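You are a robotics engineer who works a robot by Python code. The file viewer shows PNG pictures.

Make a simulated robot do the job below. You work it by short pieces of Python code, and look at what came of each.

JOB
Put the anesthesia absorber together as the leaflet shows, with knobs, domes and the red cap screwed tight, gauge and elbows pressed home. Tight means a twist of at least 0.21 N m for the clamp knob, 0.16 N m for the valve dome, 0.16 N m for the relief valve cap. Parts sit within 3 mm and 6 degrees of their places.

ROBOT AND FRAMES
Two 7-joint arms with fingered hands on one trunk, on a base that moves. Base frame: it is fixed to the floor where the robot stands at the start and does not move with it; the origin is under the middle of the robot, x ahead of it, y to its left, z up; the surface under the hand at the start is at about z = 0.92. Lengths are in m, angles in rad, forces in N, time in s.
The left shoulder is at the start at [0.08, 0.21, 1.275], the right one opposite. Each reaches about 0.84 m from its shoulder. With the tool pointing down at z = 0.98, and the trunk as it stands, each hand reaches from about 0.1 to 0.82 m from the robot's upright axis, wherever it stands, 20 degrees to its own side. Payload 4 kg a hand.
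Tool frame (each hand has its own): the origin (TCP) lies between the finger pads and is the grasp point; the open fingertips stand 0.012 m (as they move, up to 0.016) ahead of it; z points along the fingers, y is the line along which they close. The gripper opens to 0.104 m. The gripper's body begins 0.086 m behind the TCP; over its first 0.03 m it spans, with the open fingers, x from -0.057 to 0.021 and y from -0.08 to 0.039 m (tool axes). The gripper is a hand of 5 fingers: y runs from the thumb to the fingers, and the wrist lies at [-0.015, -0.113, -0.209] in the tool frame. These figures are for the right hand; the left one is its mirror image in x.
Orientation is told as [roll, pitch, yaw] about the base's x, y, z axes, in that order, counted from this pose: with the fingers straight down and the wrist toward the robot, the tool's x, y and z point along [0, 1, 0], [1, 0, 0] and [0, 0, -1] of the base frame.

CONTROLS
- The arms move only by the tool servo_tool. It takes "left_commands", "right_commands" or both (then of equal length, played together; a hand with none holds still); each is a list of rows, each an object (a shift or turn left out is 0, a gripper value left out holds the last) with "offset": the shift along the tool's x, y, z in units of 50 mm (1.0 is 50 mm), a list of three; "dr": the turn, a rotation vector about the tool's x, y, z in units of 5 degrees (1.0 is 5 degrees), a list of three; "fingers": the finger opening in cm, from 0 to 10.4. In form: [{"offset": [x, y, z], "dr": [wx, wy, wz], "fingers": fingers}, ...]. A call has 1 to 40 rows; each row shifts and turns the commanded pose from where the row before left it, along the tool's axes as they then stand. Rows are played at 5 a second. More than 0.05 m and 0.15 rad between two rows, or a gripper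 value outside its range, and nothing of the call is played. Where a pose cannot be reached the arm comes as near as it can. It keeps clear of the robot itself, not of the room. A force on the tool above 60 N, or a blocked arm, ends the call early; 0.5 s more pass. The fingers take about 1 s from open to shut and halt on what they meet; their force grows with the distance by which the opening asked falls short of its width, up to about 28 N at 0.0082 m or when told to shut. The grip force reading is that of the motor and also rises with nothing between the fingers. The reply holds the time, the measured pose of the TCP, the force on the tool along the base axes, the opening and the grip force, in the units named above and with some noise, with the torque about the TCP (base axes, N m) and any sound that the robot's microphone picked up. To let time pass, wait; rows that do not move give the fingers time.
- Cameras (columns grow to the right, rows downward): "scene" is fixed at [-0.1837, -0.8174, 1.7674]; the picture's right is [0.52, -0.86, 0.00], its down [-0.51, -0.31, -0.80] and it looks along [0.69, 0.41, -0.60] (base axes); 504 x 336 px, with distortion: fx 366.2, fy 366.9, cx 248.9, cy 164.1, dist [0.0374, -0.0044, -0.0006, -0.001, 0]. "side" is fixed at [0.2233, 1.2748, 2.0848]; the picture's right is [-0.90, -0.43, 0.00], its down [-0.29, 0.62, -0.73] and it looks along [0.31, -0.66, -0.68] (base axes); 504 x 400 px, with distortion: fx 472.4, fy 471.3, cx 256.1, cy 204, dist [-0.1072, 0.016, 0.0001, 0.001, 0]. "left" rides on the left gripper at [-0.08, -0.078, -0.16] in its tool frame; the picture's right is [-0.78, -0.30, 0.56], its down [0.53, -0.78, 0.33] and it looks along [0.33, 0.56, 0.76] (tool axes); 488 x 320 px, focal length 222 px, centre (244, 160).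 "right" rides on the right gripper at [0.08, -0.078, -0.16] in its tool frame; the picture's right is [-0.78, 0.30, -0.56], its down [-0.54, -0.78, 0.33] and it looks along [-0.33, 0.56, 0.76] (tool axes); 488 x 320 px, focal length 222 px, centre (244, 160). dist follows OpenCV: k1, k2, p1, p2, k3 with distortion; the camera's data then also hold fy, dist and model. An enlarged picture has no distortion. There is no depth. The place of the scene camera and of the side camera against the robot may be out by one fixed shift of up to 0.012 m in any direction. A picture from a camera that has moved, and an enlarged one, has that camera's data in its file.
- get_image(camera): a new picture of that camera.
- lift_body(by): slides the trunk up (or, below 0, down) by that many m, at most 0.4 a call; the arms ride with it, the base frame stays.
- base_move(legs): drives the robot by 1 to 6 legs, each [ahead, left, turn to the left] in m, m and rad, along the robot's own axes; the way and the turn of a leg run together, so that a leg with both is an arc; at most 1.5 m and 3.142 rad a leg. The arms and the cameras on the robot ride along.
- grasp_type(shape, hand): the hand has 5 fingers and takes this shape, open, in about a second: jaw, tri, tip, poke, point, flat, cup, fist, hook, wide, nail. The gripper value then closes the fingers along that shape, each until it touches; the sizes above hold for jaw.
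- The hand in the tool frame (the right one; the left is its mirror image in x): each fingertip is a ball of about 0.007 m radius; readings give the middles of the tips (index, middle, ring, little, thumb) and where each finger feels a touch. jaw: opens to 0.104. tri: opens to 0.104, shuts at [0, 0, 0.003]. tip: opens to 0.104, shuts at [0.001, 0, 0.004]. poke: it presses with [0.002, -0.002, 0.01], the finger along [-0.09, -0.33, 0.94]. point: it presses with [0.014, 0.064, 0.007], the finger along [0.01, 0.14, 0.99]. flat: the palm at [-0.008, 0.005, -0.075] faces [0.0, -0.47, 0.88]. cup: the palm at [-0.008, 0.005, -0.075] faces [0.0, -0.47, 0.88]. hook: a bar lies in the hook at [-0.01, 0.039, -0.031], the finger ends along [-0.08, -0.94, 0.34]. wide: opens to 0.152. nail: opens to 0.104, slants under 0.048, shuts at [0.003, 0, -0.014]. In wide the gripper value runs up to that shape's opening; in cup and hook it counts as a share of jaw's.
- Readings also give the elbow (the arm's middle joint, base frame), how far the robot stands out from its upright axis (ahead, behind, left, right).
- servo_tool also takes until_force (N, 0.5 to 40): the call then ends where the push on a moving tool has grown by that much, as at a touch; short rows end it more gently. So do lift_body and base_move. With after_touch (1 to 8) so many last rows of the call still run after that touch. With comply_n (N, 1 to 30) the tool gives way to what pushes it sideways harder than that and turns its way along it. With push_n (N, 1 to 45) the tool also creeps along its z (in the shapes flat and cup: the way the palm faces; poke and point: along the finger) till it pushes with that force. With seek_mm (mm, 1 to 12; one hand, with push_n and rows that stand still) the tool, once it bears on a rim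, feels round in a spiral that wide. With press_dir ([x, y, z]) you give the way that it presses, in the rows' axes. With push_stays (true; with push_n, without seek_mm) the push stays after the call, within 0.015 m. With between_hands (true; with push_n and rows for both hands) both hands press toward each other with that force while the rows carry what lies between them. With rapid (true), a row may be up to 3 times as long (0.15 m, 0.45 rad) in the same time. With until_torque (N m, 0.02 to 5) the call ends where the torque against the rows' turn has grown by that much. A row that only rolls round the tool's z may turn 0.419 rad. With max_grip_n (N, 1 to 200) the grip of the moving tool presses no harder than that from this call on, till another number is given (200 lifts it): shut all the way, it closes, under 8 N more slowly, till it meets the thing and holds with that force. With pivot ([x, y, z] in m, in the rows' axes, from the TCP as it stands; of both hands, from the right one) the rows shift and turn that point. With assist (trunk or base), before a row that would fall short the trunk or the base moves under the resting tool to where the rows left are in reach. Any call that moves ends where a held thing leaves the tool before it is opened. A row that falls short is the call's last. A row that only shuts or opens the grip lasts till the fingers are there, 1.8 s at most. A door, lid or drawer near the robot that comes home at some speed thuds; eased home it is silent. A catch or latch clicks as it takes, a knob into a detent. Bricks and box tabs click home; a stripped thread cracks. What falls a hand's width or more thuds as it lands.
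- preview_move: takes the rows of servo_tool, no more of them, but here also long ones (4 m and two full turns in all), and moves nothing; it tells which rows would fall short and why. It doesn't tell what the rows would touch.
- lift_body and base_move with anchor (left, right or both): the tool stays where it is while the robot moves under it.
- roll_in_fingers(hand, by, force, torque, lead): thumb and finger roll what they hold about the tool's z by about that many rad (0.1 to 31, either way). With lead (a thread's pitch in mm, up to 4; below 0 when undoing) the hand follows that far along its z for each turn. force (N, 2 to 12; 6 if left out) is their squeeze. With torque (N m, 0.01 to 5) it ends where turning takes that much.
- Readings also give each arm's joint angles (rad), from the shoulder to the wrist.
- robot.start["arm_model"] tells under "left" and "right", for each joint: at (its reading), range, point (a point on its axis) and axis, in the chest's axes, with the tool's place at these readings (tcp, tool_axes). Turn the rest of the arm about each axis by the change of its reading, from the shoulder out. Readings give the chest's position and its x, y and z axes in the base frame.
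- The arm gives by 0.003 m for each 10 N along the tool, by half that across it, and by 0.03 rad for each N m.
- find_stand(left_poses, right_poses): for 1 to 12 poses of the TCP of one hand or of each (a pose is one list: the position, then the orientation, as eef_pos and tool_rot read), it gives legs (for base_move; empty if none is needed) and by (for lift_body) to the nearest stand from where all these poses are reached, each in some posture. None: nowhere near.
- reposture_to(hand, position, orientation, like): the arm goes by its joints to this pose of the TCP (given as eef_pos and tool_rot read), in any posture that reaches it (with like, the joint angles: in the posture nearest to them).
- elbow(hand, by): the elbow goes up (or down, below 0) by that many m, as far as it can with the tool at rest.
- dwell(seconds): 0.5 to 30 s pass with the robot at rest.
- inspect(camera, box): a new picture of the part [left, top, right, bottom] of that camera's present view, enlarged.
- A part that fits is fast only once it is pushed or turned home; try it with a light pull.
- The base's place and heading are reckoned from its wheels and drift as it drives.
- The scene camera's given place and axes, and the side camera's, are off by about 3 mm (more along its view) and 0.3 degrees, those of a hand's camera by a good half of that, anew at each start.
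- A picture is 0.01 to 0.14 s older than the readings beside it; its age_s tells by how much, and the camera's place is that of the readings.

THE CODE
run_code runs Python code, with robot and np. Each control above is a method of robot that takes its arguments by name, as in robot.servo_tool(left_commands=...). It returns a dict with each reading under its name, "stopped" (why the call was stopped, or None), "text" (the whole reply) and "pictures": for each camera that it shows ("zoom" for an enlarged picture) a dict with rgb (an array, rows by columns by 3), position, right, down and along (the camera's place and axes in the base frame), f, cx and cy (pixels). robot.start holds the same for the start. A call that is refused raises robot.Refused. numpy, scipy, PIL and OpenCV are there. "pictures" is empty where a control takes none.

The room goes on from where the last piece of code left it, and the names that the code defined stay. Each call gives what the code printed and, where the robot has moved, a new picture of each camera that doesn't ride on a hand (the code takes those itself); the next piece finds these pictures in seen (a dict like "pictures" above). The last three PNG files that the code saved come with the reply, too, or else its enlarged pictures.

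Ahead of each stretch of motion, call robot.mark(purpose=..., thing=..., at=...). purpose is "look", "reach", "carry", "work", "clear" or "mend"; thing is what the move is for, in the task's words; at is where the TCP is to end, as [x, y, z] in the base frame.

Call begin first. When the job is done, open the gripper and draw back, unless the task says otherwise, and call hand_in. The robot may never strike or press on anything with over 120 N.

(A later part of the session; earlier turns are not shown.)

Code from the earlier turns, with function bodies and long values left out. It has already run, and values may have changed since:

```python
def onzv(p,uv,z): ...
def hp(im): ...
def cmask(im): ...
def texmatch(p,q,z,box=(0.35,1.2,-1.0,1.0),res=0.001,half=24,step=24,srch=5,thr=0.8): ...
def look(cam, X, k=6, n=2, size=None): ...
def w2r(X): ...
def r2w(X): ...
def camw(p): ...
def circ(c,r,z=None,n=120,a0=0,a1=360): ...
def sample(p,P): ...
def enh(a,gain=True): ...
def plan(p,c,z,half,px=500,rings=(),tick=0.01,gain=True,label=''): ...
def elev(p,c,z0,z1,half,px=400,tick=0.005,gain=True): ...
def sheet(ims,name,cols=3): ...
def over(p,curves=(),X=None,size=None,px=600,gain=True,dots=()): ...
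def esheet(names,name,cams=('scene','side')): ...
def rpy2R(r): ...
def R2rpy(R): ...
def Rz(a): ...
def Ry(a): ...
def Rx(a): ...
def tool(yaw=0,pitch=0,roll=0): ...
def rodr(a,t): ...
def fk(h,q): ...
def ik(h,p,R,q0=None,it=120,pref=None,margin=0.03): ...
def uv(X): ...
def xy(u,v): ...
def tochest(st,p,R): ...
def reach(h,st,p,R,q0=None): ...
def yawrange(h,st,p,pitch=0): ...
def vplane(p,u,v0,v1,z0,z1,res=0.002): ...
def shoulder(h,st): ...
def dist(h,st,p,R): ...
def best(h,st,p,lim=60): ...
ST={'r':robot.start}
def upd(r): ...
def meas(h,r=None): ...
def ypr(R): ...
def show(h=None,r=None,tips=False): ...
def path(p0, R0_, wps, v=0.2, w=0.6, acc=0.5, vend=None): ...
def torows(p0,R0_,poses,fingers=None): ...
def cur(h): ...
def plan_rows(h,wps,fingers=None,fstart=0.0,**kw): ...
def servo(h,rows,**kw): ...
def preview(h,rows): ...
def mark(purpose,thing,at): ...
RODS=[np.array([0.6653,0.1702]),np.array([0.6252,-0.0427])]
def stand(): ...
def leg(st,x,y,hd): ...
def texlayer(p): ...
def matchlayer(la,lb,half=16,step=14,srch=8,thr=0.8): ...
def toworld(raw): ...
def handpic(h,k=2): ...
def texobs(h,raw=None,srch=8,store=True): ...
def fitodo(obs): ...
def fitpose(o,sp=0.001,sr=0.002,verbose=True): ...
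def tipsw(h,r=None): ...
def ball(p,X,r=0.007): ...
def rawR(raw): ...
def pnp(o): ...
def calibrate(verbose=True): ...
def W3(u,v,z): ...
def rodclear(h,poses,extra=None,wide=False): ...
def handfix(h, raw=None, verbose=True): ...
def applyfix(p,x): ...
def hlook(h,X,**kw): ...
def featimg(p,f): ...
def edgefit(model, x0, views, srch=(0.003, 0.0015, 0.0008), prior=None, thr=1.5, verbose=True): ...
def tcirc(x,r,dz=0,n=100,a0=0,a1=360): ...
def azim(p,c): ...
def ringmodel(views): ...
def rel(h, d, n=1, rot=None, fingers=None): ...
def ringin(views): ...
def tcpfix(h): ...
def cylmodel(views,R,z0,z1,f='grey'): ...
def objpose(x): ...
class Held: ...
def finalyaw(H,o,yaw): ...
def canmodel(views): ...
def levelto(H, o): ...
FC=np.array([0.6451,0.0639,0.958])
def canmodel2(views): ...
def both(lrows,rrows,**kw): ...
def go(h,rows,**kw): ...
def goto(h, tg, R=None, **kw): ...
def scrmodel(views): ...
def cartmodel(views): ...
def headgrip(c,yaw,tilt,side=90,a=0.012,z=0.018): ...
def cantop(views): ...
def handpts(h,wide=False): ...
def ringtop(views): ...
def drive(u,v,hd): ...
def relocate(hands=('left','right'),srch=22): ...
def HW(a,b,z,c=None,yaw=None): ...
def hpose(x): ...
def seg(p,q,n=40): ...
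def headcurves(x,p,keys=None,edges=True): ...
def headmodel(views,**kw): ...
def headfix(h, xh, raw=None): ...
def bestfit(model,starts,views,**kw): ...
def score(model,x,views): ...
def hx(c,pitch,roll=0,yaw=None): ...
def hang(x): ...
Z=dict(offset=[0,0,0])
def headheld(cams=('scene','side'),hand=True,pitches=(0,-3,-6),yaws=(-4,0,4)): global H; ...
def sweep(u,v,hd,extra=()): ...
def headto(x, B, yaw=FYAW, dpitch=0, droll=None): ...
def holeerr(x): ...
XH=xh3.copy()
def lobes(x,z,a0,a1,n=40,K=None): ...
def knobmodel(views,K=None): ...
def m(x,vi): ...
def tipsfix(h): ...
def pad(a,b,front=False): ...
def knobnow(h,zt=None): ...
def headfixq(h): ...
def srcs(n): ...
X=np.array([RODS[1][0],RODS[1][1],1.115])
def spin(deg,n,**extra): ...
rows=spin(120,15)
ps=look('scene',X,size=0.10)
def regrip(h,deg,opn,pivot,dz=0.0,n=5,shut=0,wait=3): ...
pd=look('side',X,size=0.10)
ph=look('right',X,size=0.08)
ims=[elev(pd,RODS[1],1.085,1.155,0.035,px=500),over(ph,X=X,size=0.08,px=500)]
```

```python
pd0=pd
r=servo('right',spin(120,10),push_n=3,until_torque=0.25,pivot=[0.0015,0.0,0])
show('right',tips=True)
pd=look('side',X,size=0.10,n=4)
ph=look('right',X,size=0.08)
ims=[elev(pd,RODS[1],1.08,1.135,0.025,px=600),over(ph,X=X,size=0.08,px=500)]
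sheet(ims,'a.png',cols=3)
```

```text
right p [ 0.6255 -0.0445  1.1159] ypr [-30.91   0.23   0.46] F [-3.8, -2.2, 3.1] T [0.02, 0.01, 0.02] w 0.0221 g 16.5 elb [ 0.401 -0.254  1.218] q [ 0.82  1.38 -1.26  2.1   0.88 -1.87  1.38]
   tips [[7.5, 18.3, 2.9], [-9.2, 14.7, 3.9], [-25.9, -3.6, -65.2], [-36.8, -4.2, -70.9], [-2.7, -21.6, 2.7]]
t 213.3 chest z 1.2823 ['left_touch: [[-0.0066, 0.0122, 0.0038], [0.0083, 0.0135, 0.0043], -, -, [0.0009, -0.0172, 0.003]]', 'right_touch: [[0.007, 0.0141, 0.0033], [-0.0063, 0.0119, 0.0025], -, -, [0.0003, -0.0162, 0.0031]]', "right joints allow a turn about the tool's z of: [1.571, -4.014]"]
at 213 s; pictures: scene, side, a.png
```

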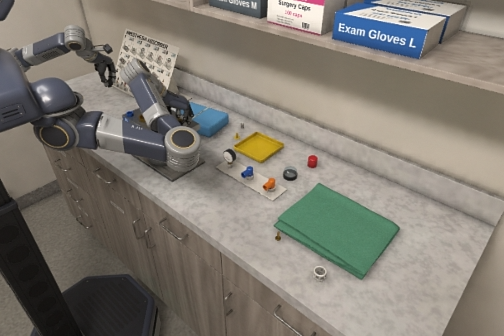

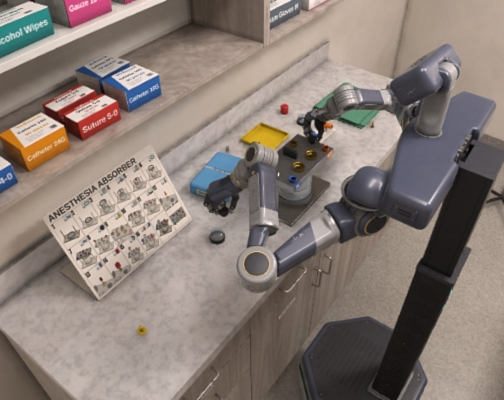

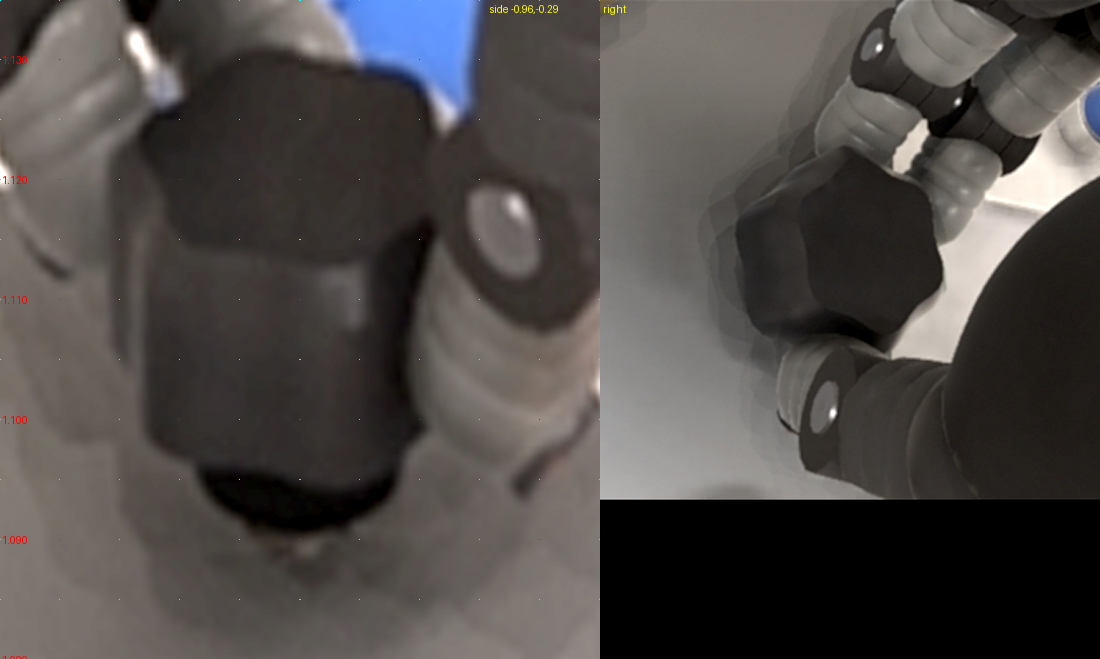

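```python
PV=[0.002,0.0,0]
def brief(h):
    r=ST['r'];p,R=meas(h)
    print(h,np.round(p,4),np.round(ypr(R),1),'F',r[h+'_wrist_force'],'T',r[h+'_wrist_torque'],'w',r[h+'_gripper_width'],'g',r[h+'_gripper_force'],'t',r['clock'],'|',r['stopped'],[l for l in r['text'].split('\n') if 'sound' in l or 'hear' in l or 'click' in l or 'crack' in l])
ims=[]
for k in range(4):
    r=regrip('right',120,4.2,PV if k else [0.0015,0,0],dz=0,n=5,wait=2); brief('right')
    r=servo('right',spin(120,10),push_n=3,until_torque=0.25,pivot=PV); brief('right')
    pd=look('side',X,size=0.10,n=3); ims.append(elev(pd,RODS[1],1.08,1.135,0.025,px=400))
    if r['stopped']: break
show('right',tips=True)
sheet(ims,'a.png',cols=4)
```

```text
right [ 0.629  -0.0428  1.1148] [89.1 -0.5  0.1] F [1.1, -1.1, 0.3] T [0.01, 0.05, 0.03] w 0.0212 g 11.4 t 217.9 | None []
right [ 0.6221 -0.0447  1.1136] [-30.6   0.1   0.5] F [-4.1, -3.4, 2.3] T [-0.01, 0.01, 0.04] w 0.0228 g 15.9 t 220.3 | None []
right [ 0.6296 -0.0415  1.1124] [89.5 -0.6 -0.2] F [0.0, 0.1, 0.0] T [0.0, -0.01, 0.01] w 0.023 g 11.6 t 224.8 | None []
right [ 0.6246 -0.0449  1.1111] [-31.   -0.1   0.6] F [-3.0, -2.9, 0.5] T [-0.06, 0.01, 0.03] w 0.0209 g 16.1 t 227.4 | None []
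right [ 0.63   -0.0412  1.1103] [89.5 -0.5  0. ] F [1.3, -0.5, -0.9] T [-0.01, -0.02, 0.0] w 0.0224 g 15.8 t 232.2 | None []
right [ 0.6241 -0.0444  1.109 ] [-30.7   0.2   0.6] F [-4.0, -3.7, 2.8] T [-0.04, -0.04, 0.03] w 0.0223 g 15.9 t 234.6 | None []
right [ 0.6282 -0.0414  1.1081] [89.2 -0.4  0.3] F [1.2, -0.4, 0.0] T [0.03, 0.0, 0.01] w 0.0258 g 11.4 t 239.7 | None []
right [ 0.625  -0.0443  1.1073] [-30.7   0.1   0.8] F [-3.4, -2.6, 2.3] T [0.01, -0.01, 0.01] w 0.0236 g 16.6 t 242.1 | None []
right p [ 0.625  -0.0443  1.1073] ypr [-30.73   0.06   0.8 ] F [-3.4, -2.6, 2.3] T [0.01, -0.01, 0.01] w 0.0236 g 16.6 elb [ 0.389 -0.267  1.261] q [ 0.87  1.51 -1.37  2.12  0.96 -1.74  1.48]
   tips [[8.2, 19.0, 4.1], [-8.8, 16.0, 2.5], [-24.5, -3.9, -64.9], [-37.3, -5.0, -69.5], [-2.0, -20.4, 2.8]]
t 242.1 chest z 1.2799 ['left_touch: [[-0.0076, 0.0121, 0.0039], [0.008, 0.0133, 0.0036], -, -, [0.0004, -0.0174, 0.0031]]', 'right_touch: [[0.0069, 0.0138, 0.0039], [-0.0054, 0.0128, 0.0033], -, -, [0.0002, -0.0159, 0.0028]]', "right joints allow a turn about the tool's z of: [1.571, -4.189]"]
at 242 s; pictures: scene, side, a.png
```

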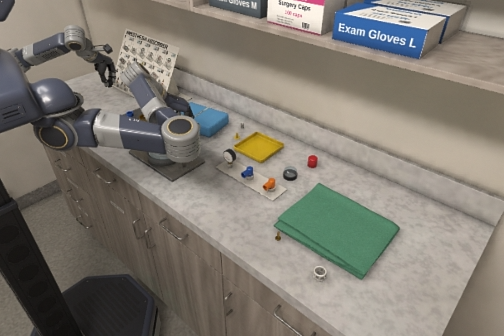

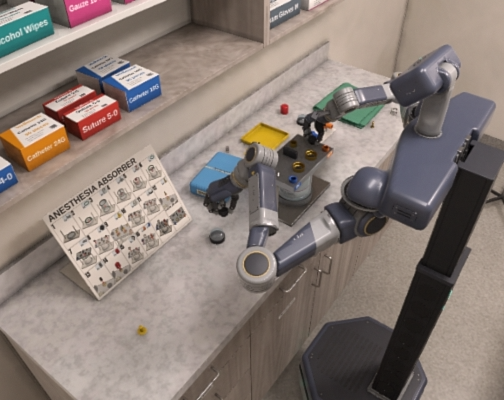

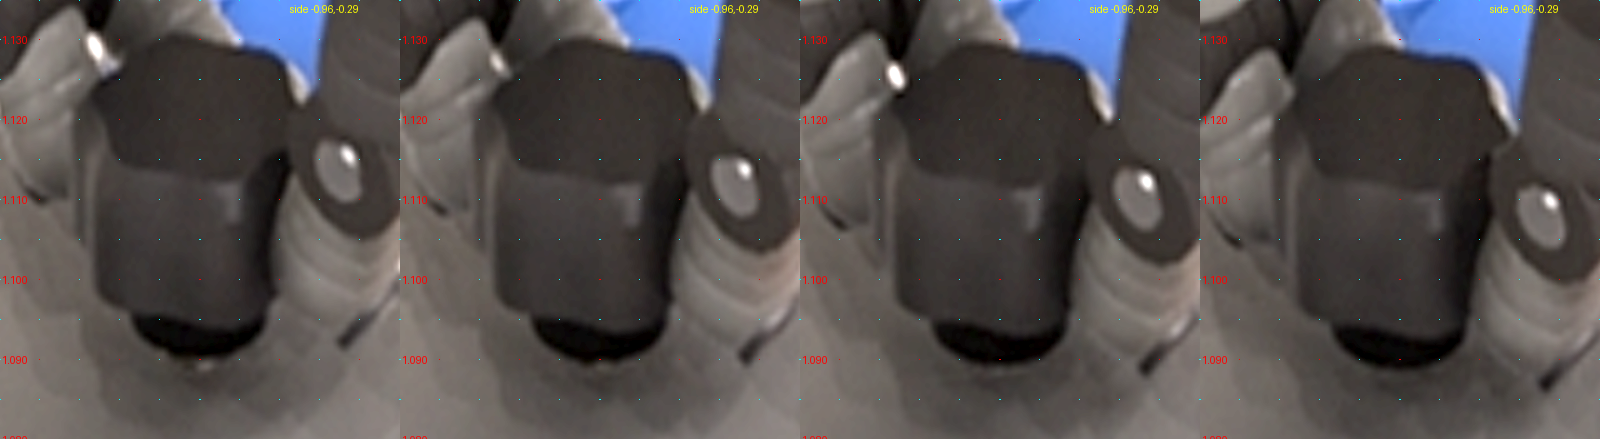

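```python
def spin(deg,n,lead=0.0):
    return [dict(offset=[0,0,lead*deg/360/n/0.05],dr=[0,0,deg/n/5]) for _ in range(n)]
def regrip(h,deg,opn,pivot,up=0.0,n=5,shut=0,wait=2):
    rows=[dict(offset=[0,0,0],fingers=opn)]+[dict(offset=[0,0,-up/0.05/2 if i<2 else 0],dr=[0,0,-deg/n/5]) for i in range(n)]+[dict(offset=[0,0,0],fingers=shut)]+[Z]*wait
    return servo(h,rows,pivot=pivot)
ims=[]
for k in range(4):
    r=regrip('right',120,4.2,PV,up=0.005 if k==0 else 0); brief('right')
    r=servo('right',spin(120,10,0.00125),until_torque=0.25,pivot=PV); brief('right')
    pd=look('side',X,size=0.10,n=3); ims.append(elev(pd,RODS[1],1.08,1.135,0.025,px=400))
    if r['stopped']: break
show('right',tips=True)
sheet(ims,'a.png',cols=4)
```

```text
Traceback (most recent call last):
  File "code112", line 8, in <module>
    r=regrip('right',120,4.2,PV,up=0.005 if k==0 else 0); brief('right')
  File "code112", line 5, in regrip
    return servo(h,rows,pivot=pivot)
  File "code18", line 60, in servo
    return upd(robot.servo_tool(**{h+'_commands':rows},**kw))
               ~~~~~~~~~~~~~~~~^^^^^^^^^^^^^^^^^^^^^^^^^^^^^
Refused: row 2 steps farther than a row can; nothing moved
at 242 s; pictures: scene, side
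```

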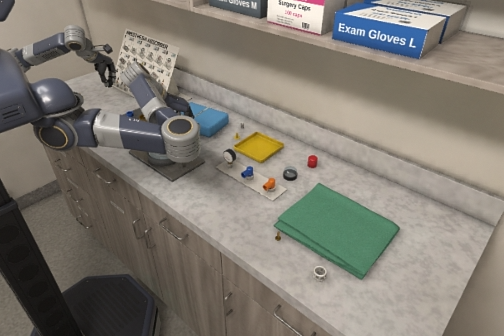

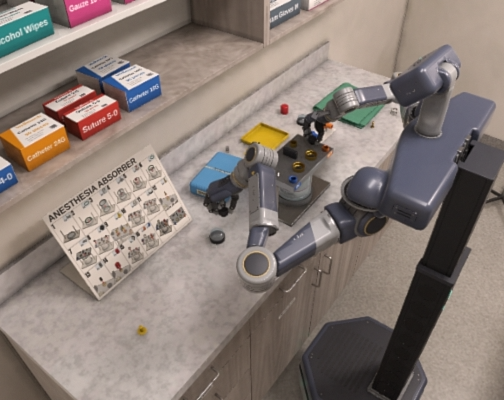

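```python
def regrip(h,deg,opn,pivot,up=0.0,n=5,shut=0,wait=2):
    rows=[dict(offset=[0,0,0],fingers=opn)]+([dict(offset=[0,0,-up/0.05])] if up else [])+[dict(offset=[0,0,0],dr=[0,0,-deg/n/5]) for i in range(n)]+[dict(offset=[0,0,0],fingers=shut)]+[Z]*wait
    return servo(h,rows,pivot=pivot)
ims=[]
for k in range(4):
    r=regrip('right',120,4.2,PV,up=0.005 if k==0 else 0); brief('right')
    r=servo('right',spin(120,10,0.00125),until_torque=0.25,pivot=PV); brief('right')
    pd=look('side',X,size=0.10,n=3); ims.append(elev(pd,RODS[1],1.08,1.135,0.025,px=400))
    if r['stopped']: break
show('right',tips=True)
sheet(ims,'a.png',cols=4)
```

```text
right [ 0.6296 -0.0415  1.1119] [89.4 -0.4 -0.1] F [1.7, 1.0, -0.1] T [-0.01, 0.04, 0.02] w 0.0258 g 10.5 t 246.5 | None []
right [ 0.6241 -0.0449  1.1122] [-30.8  -0.1   0.3] F [-0.9, -3.4, -0.6] T [0.0, -0.03, 0.03] w 0.0223 g 15.8 t 249.0 | None []
right [ 0.6288 -0.0416  1.1114] [89.4 -0.5  0.1] F [2.1, 0.7, 0.2] T [0.01, -0.01, 0.0] w 0.0236 g 15.0 t 253.2 | None []
right [ 0.6248 -0.0448  1.1128] [-30.7   0.    0.5] F [-3.1, -3.2, -0.5] T [-0.06, -0.02, 0.04] w 0.0219 g 16.3 t 255.7 | None []
right [ 0.6276 -0.0407  1.1113] [89.3 -0.6 -0.1] F [1.4, -0.7, 0.2] T [0.03, -0.02, 0.03] w 0.023 g 11.7 t 260.4 | None []
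right [ 0.6238 -0.0438  1.1112] [-30.8  -0.2   0.4] F [-1.3, -3.8, -0.5] T [-0.06, -0.01, 0.05] w 0.0215 g 15.8 t 262.9 | None []
right [ 0.6295 -0.0407  1.1121] [89.3 -0.6 -0.2] F [1.1, 0.0, -0.4] T [0.01, -0.01, 0.02] w 0.0234 g 11.1 t 267.0 | None []
right [ 0.6241 -0.0447  1.1122] [-30.8  -0.1   0.9] F [-2.5, -3.4, 0.2] T [-0.03, -0.01, 0.06] w 0.0212 g 16.0 t 269.5 | None []
right p [ 0.6241 -0.0447  1.1122] ypr [-30.79  -0.11   0.86] F [-2.5, -3.4, 0.2] T [-0.03, -0.01, 0.06] w 0.0212 g 16.0 elb [ 0.381 -0.27   1.324] q [ 0.9   1.73 -1.48  2.11  1.1  -1.56  1.59]
   tips [[9.0, 17.8, 4.6], [-9.0, 14.2, 2.8], [-24.1, -4.9, -65.0], [-37.0, -5.2, -69.3], [-2.0, -20.0, 3.1]]
t 269.5 chest z 1.2801 ['left_touch: [[-0.0076, 0.0119, 0.0036], [0.0066, 0.013, 0.0047], -, -, [0.0008, -0.0172, 0.0033]]', 'right_touch: [[0.0072, 0.0135, 0.0044], [-0.0056, 0.0111, 0.0031], -, -, [-0.0011, -0.0154, 0.0035]]', "right joints allow a turn about the tool's z of: [1.571, -4.014]"]
at 269 s; pictures: scene, side, a.png
```

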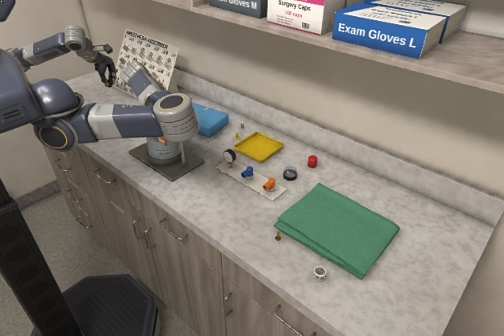

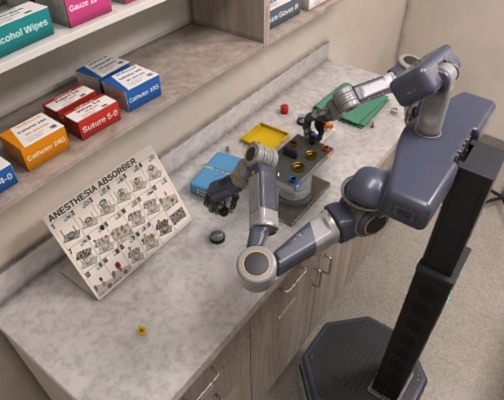

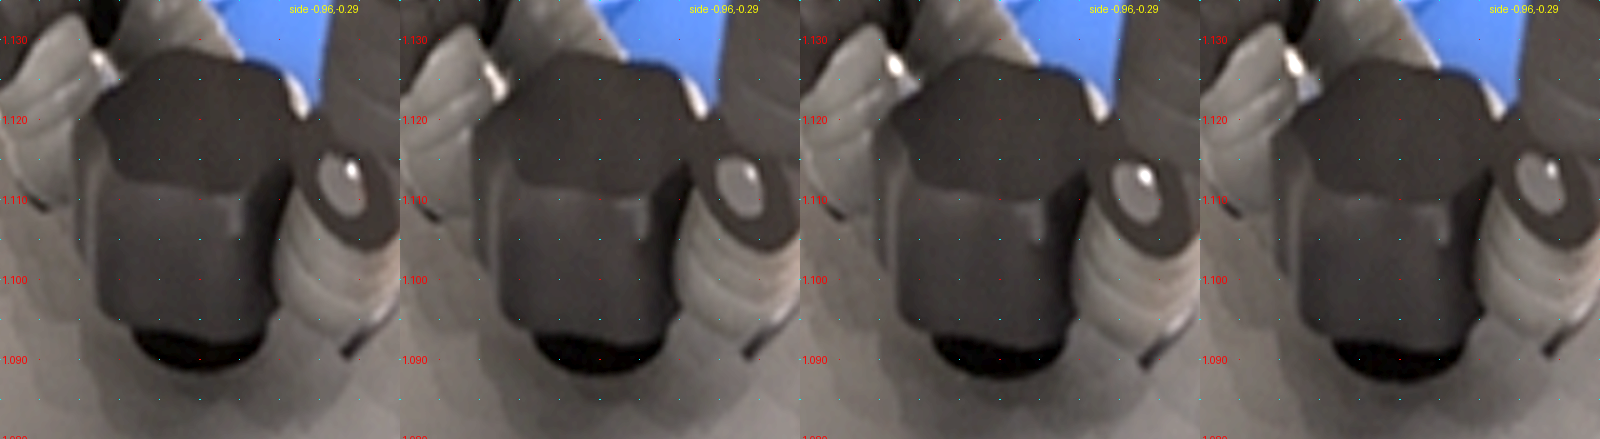

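```python
ims=[]
for k in range(2):
    r=regrip('right',120,4.2,PV,wait=3); brief('right')
    r=servo('right',spin(120,20,0.00125),until_torque=0.25,pivot=PV); brief('right')
    pd=look('side',X,size=0.10,n=3); ims.append(elev(pd,RODS[1],1.08,1.135,0.025,px=400))
    if r['stopped']: break
show('right',tips=True)
sheet(ims,'a.png',cols=4)
```

```text
right [ 0.6297 -0.0407  1.1113] [89.2 -0.6 -0.3] F [1.0, 0.9, 0.9] T [0.01, 0.03, -0.01] w 0.0228 g 10.9 t 274.1 | None []
right [ 0.6235 -0.0442  1.1112] [-31.   -0.1   0.6] F [-2.4, -4.2, -0.2] T [-0.07, 0.01, 0.03] w 0.022 g 16.2 t 278.5 | None []
right [ 0.6282 -0.0402  1.1117] [89.4 -0.8 -0.2] F [1.8, 0.1, 0.2] T [0.0, -0.01, -0.01] w 0.0246 g 11.2 t 283.6 | None []
right [ 0.6248 -0.0439  1.1107] [-30.9  -0.1   0.5] F [-2.3, -4.1, -0.5] T [-0.03, -0.03, 0.02] w 0.0224 g 16.3 t 287.9 | None []
right p [ 0.6248 -0.0439  1.1107] ypr [-30.91  -0.11   0.52] F [-2.3, -4.1, -0.5] T [-0.03, -0.03, 0.02] w 0.0224 g 16.3 elb [ 0.382 -0.272  1.318] q [ 0.89  1.7  -1.48  2.12  1.08 -1.58  1.58]
   tips [[8.9, 17.8, 3.6], [-9.3, 15.2, 3.4], [-25.1, -5.1, -64.9], [-36.9, -5.5, -69.3], [-0.2, -20.7, 3.1]]
t 287.9 chest z 1.2832 ['left_touch: [[-0.0068, 0.0121, 0.0039], [0.0081, 0.0141, 0.0046], -, -, [0.0006, -0.017, 0.0035]]', 'right_touch: [[0.0066, 0.0131, 0.0038], [-0.0064, 0.0109, 0.0034], -, -, [0.0011, -0.017, 0.0034]]', "right joints allow a turn about the tool's z of: [1.571, -4.014]"]
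at 288 s; pictures: scene, side, a.png
```

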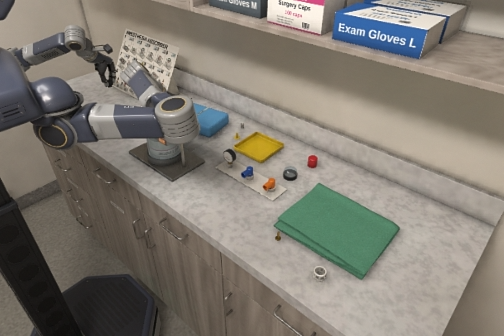

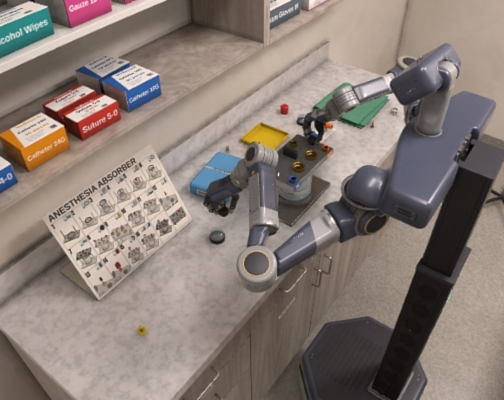

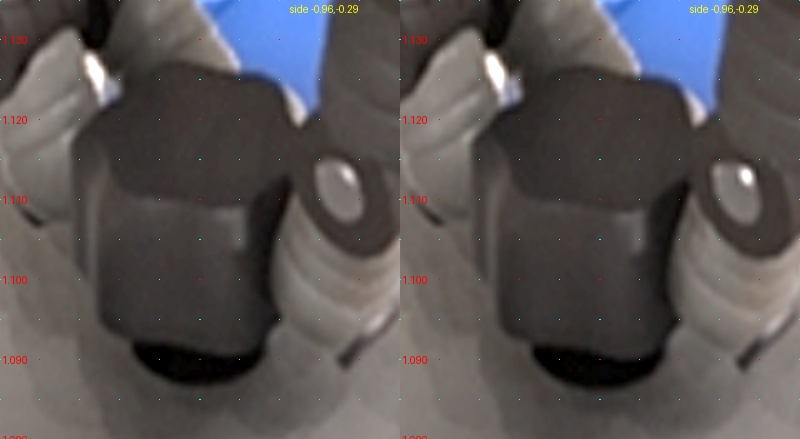

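```python
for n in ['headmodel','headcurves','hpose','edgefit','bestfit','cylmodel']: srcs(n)
c,Rh=hpose(XH)
ps=look('scene',c,size=0.32,n=3);pd=look('side',c,size=0.32,n=3)
ims=[over(p,[cu for cu,f,s in headcurves(XH,p)],X=c,size=0.3,px=800) for p in (ps,pd)]
sheet(ims,'a.png',cols=2)
```

```text
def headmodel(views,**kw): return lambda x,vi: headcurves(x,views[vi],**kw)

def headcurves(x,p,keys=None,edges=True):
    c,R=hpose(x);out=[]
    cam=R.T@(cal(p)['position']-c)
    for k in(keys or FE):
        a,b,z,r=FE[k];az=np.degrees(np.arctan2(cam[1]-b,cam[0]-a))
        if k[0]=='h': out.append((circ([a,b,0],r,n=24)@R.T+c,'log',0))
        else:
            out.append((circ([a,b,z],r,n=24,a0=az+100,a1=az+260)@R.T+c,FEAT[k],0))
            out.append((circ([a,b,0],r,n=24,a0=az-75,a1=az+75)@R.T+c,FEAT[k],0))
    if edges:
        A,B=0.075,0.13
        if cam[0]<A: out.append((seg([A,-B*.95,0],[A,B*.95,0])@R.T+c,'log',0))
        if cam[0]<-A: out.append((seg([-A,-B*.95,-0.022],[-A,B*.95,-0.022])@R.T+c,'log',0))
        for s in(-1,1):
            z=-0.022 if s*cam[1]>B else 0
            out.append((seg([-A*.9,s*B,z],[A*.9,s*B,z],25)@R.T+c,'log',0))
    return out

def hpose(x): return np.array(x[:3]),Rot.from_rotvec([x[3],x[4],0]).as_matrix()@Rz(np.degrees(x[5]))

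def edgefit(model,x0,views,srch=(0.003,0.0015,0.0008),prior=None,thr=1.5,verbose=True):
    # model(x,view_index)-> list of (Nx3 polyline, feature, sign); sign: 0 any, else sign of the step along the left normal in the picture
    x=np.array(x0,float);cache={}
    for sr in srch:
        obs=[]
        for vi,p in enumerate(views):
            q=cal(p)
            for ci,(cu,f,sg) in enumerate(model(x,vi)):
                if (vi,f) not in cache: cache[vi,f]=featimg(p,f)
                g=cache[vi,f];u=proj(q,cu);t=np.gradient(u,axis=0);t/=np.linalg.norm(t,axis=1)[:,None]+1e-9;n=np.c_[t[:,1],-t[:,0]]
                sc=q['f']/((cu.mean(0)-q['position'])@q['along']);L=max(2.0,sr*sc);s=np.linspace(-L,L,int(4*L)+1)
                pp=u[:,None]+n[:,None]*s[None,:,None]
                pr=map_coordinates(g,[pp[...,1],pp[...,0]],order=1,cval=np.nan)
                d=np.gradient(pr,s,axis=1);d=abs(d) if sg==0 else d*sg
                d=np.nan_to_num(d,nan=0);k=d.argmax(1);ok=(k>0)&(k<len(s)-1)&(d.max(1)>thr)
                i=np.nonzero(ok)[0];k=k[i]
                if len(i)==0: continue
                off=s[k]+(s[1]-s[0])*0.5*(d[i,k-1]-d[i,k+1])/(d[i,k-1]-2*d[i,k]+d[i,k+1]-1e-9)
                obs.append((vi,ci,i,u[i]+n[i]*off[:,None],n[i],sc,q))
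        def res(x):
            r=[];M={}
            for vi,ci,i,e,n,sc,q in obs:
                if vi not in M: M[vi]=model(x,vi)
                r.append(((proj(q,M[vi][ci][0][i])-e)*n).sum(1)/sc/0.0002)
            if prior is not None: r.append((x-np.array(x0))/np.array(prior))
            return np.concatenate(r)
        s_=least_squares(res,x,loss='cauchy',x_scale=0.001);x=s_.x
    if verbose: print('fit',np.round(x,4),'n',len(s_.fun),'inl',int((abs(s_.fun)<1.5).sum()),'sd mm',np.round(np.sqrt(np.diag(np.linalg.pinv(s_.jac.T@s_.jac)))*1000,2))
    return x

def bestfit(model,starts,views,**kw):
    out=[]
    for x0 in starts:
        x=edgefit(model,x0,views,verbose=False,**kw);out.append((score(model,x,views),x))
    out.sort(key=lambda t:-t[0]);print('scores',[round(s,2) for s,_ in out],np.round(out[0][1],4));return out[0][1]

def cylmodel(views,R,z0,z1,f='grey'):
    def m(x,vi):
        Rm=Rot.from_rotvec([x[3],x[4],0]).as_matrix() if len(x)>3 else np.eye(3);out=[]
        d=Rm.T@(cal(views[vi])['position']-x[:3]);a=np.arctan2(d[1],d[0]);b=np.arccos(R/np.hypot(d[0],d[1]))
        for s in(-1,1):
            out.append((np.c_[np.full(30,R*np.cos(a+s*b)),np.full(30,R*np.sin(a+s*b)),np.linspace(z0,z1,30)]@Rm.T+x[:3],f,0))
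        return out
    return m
at 288 s; pictures: a.png
```

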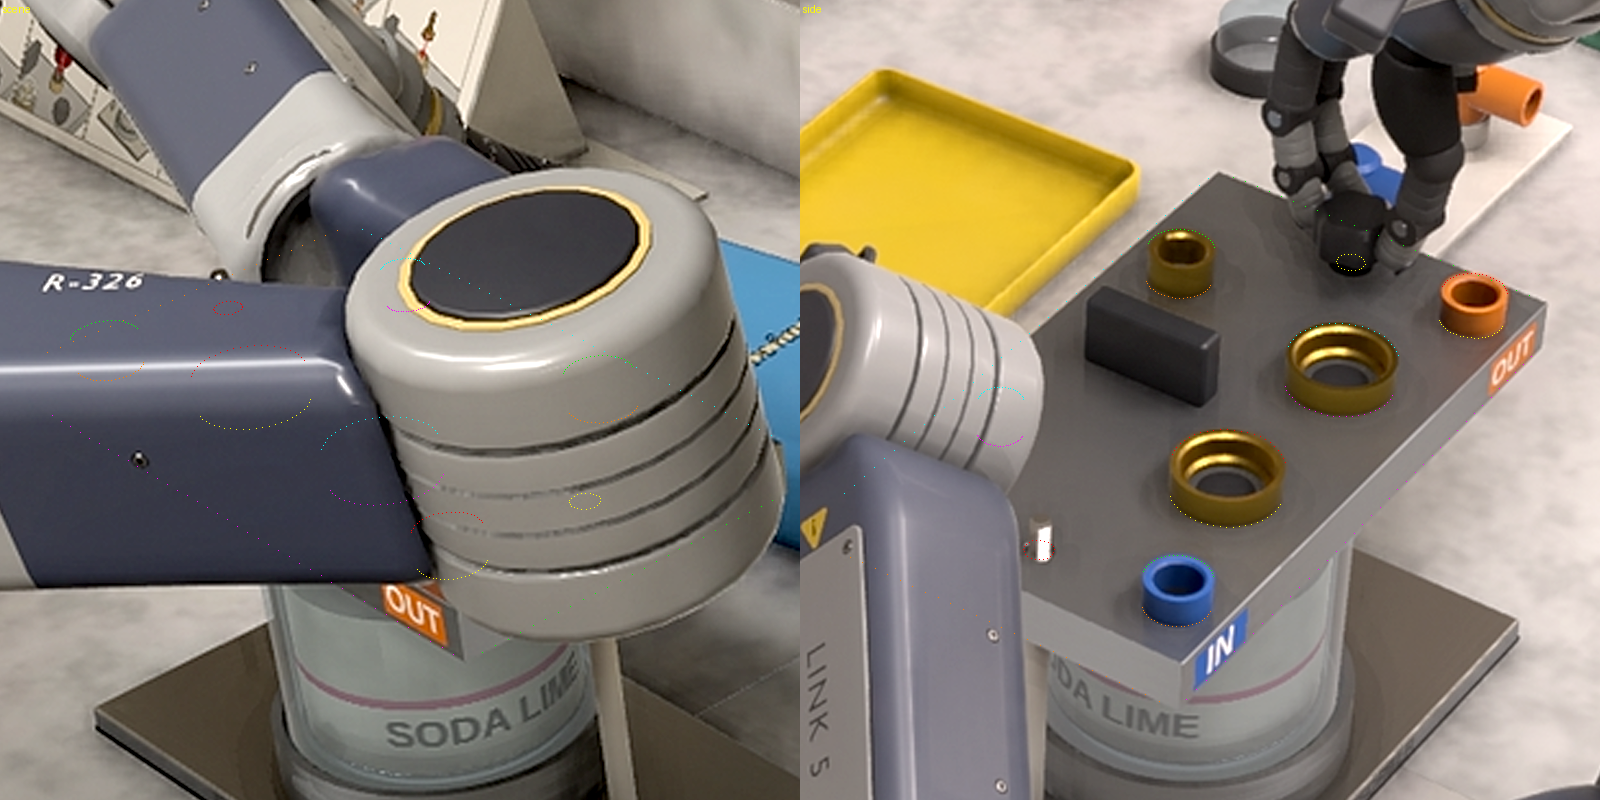

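```python
pdH0=pd
ims=[]
for k in range(2):
    r=regrip('right',120,4.2,PV,wait=3); brief('right')
    r=servo('right',spin(120,16,0.00125),until_torque=0.25,pivot=PV); brief('right')
    pd=look('side',X,size=0.10,n=3); ims.append(elev(pd,RODS[1],1.08,1.135,0.025,px=400))
    if r['stopped']: break
show('right',tips=True)
pd=look('side',c,size=0.32,n=3)
ims.append(over(pd,[cu for cu,f,s in headcurves(XH,pd)],X=c,size=0.3,px=800))
sheet(ims,'a.png',cols=4)
```

```text
right [ 0.6292 -0.0415  1.1128] [89.2 -0.5  0.2] F [1.6, 0.0, 0.9] T [0.02, 0.04, -0.04] w 0.0245 g 12.5 t 293.1 | None []
right [ 0.6239 -0.0463  1.11  ] [-30.7   0.1   0.5] F [-3.6, -3.7, 0.6] T [-0.03, 0.01, 0.06] w 0.0227 g 16.1 t 296.9 | None []
right [ 0.6281 -0.0399  1.1123] [89.2 -0.7  0. ] F [2.3, 1.3, -0.1] T [0.03, 0.01, -0.01] w 0.0222 g 10.6 t 302.1 | None []
right [ 0.6242 -0.0459  1.112 ] [-30.6   0.    0.5] F [-2.7, -4.1, -0.1] T [-0.02, 0.0, 0.09] w 0.02 g 16.3 t 305.8 | None []
right p [ 0.6242 -0.0459  1.112 ] ypr [-30.62   0.     0.52] F [-2.7, -4.1, -0.1] T [-0.02, 0.0, 0.09] w 0.02 g 16.3 elb [ 0.38  -0.268  1.329] q [ 0.9   1.74 -1.48  2.11  1.12 -1.56  1.58]
   tips [[8.9, 17.4, 4.1], [-10.5, 14.6, 2.9], [-24.6, -3.8, -66.2], [-37.4, -6.5, -69.7], [-1.8, -20.3, 3.3]]
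t 305.8 chest z 1.2796 ['left_touch: [[-0.0067, 0.0114, 0.0051], [0.0079, 0.0134, 0.0036], -, -, [0.0007, -0.0156, 0.0034]]', 'right_touch: [[0.0071, 0.0135, 0.004], [-0.0063, 0.0113, 0.0045], -, -, [0.0008, -0.0175, 0.0029]]', "right joints allow a turn about the tool's z of: [1.571, -4.014]"]
at 306 s; pictures: scene, side, a.png
```

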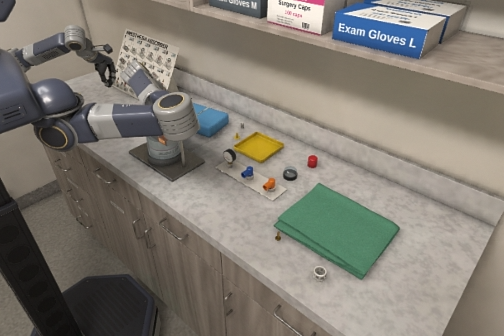

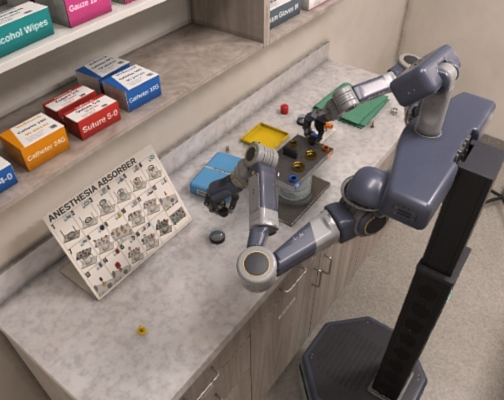

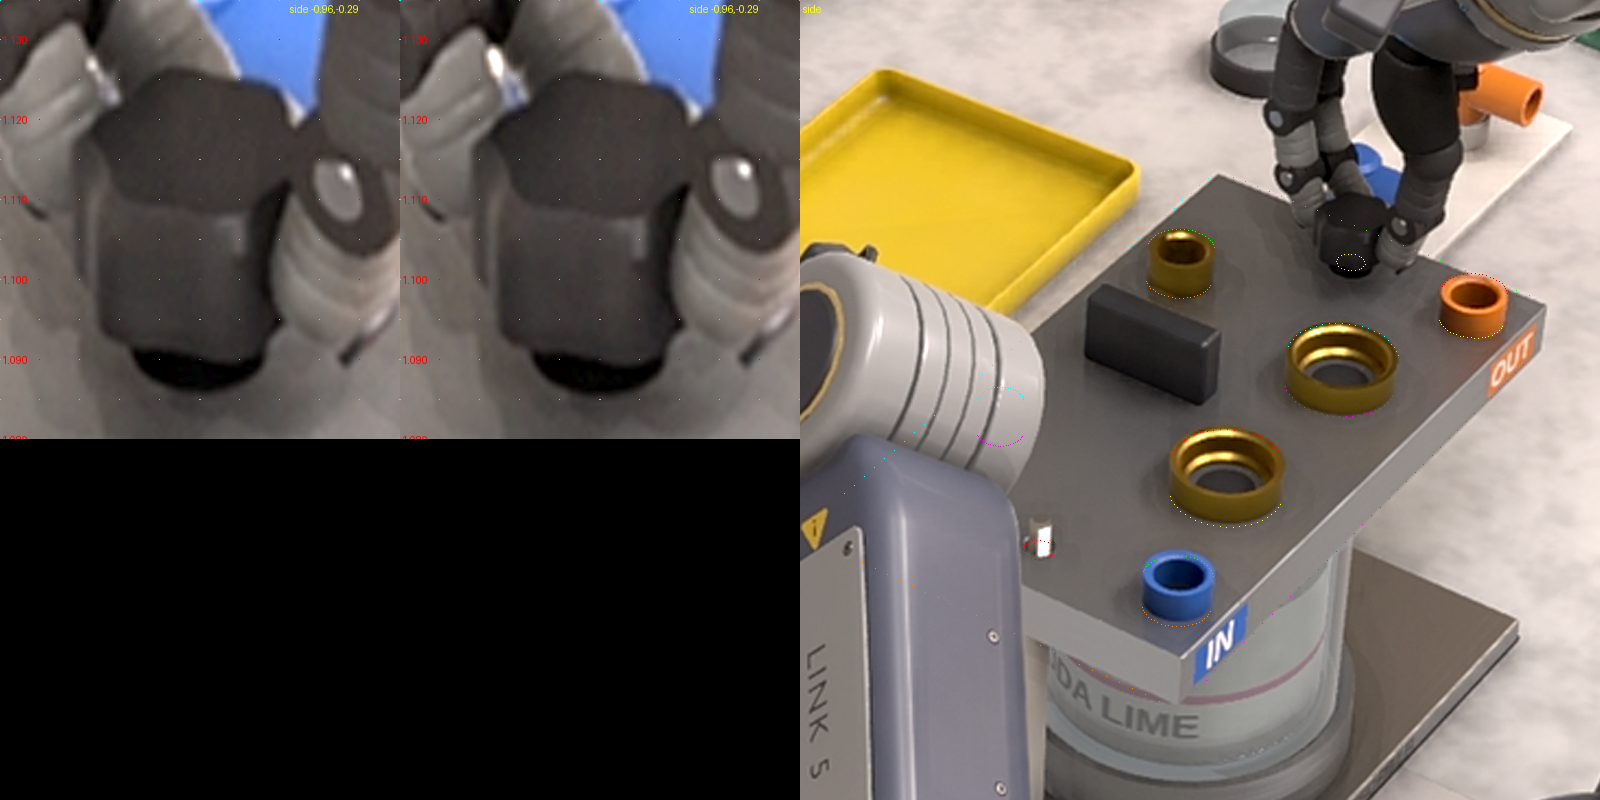

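```python
keys=['vL','vR','rel','in','out']
def fithead(views,x0,keys=None,prior=(0.0005,0.0005,0.003,0.03,0.03,0.005),edges=True):
    return edgefit(lambda x,vi: headcurves(x,views[vi],keys=keys,edges=edges),x0,views,srch=(0.003,0.0015,0.0008),prior=prior,thr=0.6)
x_a=fithead([pdH0],XH,keys); x_b=fithead([pd],XH,keys)
for x in (XH,x_a,x_b):
    c_,R_=hpose(x);print(np.round(c_+R_@[0,0.108,0],4),np.round(c_+R_@[0,-0.108,0],4),np.degrees(x[3:5]))
g=robot.get_image(camera='right');print([k for k in g.keys()])
X2=np.array([FC[0],FC[1],1.06])
ps=look('scene',X2,size=0.25,n=3);pd2=look('side',X2,size=0.25,n=3)
sheet([over(ps,X=X2,size=0.25,px=700),over(pd2,X=X2,size=0.25,px=700)],'a.png')
```

```text
fit [ 0.6458  0.0636  1.0931  0.001   0.008  -0.1885] n 342 inl 200 sd mm [0.16 0.46 0.37 0.47 0.74 0.41]
fit [ 0.646   0.0636  1.0939  0.0152  0.0045 -0.1889] n 338 inl 194 sd mm [0.16 0.48 0.39 0.47 0.74 0.44]
[0.6661 0.1696 1.0928] [ 0.626  -0.0427  1.0928] [0. 0.]
[0.6661 0.1697 1.0931] [ 0.6256 -0.0425  1.0932] [0.0583 0.4556]
[0.6662 0.1697 1.0954] [ 0.6257 -0.0424  1.0924] [0.8707 0.2596]
['stopped', 'text', 'taken', 'pictures']
at 306 s; pictures: a.png
```

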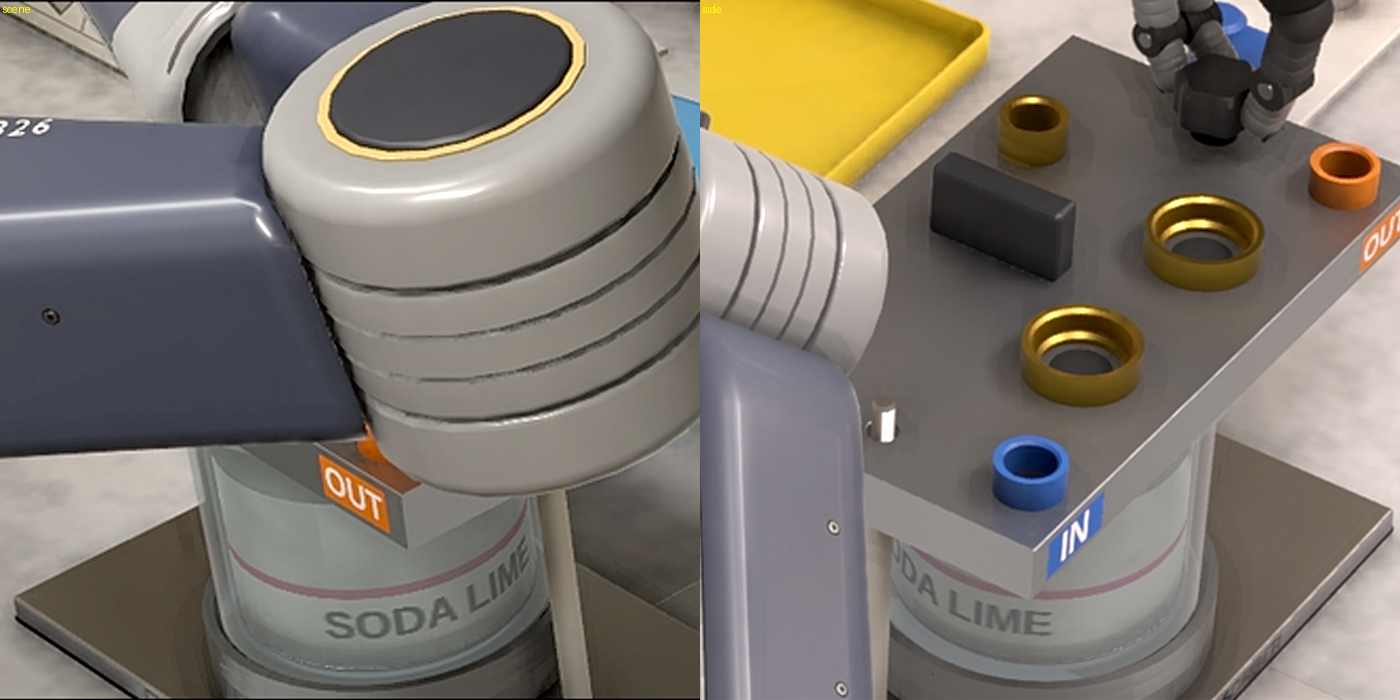

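```python
rows=spin(-205,14,0.00125)
print(preview('right',rows))
mark('mend','clamp knob',[RODS[1][0],RODS[1][1],1.112])
r=servo('right',rows,pivot=PV,until_torque=0.4)
show('right',tips=True)
pd=look('side',c,size=0.32,n=3)
x_b=fithead([pd],XH,keys)
c_,R_=hpose(x_b);print(np.round(c_+R_@[0,0.108,0],4),np.round(c_+R_@[0,-0.108,0],4),np.degrees(x_b[3:5]))
sheet([over(pd,[cu for cu,f,s in headcurves(XH,pd)],X=c,size=0.3,px=700)],'a.png')
show('left',tips=True)
```

```text
every row is in reach
right p [ 0.6246 -0.0369  1.1135] ypr [174.56  -0.46  -0.23] F [-1.9, 2.4, -3.4] T [0.01, 0.04, -0.09] w 0.0194 g 15.8 elb [ 0.482 -0.184  1.36 ] q [ 0.45  1.82 -1.8   1.14  2.26 -2.02 -2.52]
   tips [[8.0, 19.4, 5.1], [-9.4, 15.3, 3.9], [-24.6, -3.8, -66.2], [-37.4, -6.5, -69.7], [-0.7, -19.6, 2.4]]
t 309.1 chest z 1.2811 ['left_touch: [[-0.006, 0.012, 0.0042], [0.0069, 0.0143, 0.0042], -, -, [-0.0001, -0.0163, 0.0028]]', 'right_touch: [[0.007, 0.0143, 0.0047], [-0.0057, 0.0117, 0.0034], -, -, [0.0002, -0.0154, 0.0038]]', "right joints allow a turn about the tool's z of: [0.698, -0.524]"]
fit [ 0.6451  0.0636  1.0928  0.0015  0.0073 -0.1888] n 339 inl 208 sd mm [0.18 0.53 0.42 0.58 0.86 0.5 ]
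[0.6654 0.1697 1.0928] [ 0.6248 -0.0424  1.0928] [0.0852 0.4194]
left p [0.7347 0.4163 1.1219] ypr [19.11  0.34  0.  ] F [0.3, -0.1, 0.7] T [0.04, 0.02, -0.01] w 0.0186 g 11.4 elb [0.51  0.648 1.221] q [ 1.04  1.4  -1.24  2.    0.89 -1.79  1.24]
   tips [[-8.1, 13.8, 3.8], [8.4, 17.6, 4.3], [24.3, -4.4, -66.0], [36.2, -4.8, -70.7], [0.7, -19.6, 3.3]]
t 309.1 chest z 1.2811 ['left_touch: [[-0.006, 0.012, 0.0042], [0.0069, 0.0143, 0.0042], -, -, [-0.0001, -0.0163, 0.0028]]', 'right_touch: [[0.007, 0.0143, 0.0047], [-0.0057, 0.0117, 0.0034], -, -, [0.0002, -0.0154, 0.0038]]', "right joints allow a turn about the tool's z of: [0.698, -0.524]"]
at 309 s; pictures: scene, side, a.png
```

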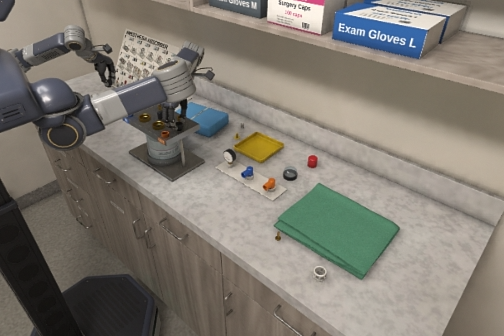

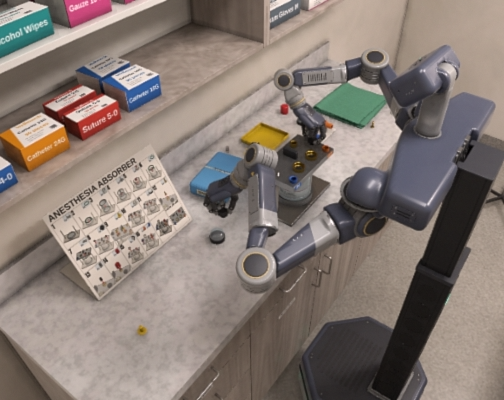

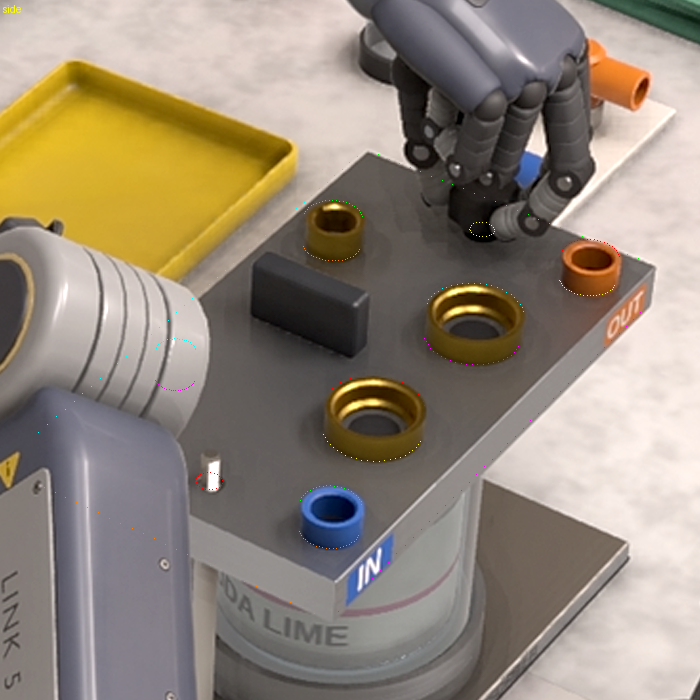

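```python
p,R=meas('left')
Rl=tool(19)
tg=np.array([RODS[0][0],RODS[0][1],1.1315])-Rl@np.array([0.0005,0.0,0])
rows,poses=plan_rows('left',[(np.array([0.715,0.33,1.148]),Rl),(tg+[0.003,0.02,0.014],Rl),(tg,Rl)],v=0.2,acc=0.4)
print(len(rows))
mark('carry','clamp knob',tg)
r=go('left',rows+[Z])
show('left',tips=True)
XL=np.array([RODS[0][0],RODS[0][1],1.115])
ps=look('scene',XL,size=0.10); pd=look('side',XL,size=0.10)
ph=look('left',XL,size=0.08)
ims=[elev(ps,RODS[0],1.085,1.155,0.035,px=500),elev(pd,RODS[0],1.085,1.155,0.035,px=500),over(ph,X=XL,size=0.08,px=500)]
sheet(ims,'a.png',cols=3)
```

```text
10
left p [0.6672 0.1694 1.1305] ypr [19.06  0.29  0.23] F [0.3, 0.5, -0.1] T [0.0, 0.0, 0.06] w 0.0185 g 16.1 elb [0.624 0.436 1.363] q [ 0.19  1.84 -1.57  1.76  1.26 -1.83  2.02]
   tips [[-9.2, 12.3, 4.4], [8.4, 17.6, 4.3], [24.3, -4.4, -66.0], [36.2, -4.8, -70.7], [-0.6, -19.2, 2.2]]
t 311.6 chest z 1.2817 ['left_touch: [[-0.0066, 0.0122, 0.0049], [0.0069, 0.0144, 0.0053], -, -, [-0.0006, -0.0162, 0.0035]]', 'right_touch: [[0.0077, 0.0145, 0.0048], [-0.0054, 0.0125, 0.0043], -, -, [0.0008, -0.0147, 0.0033]]', "left joints allow a turn about the tool's z of: [4.189, -1.396]"]
at 312 s; pictures: scene, side, a.png
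```

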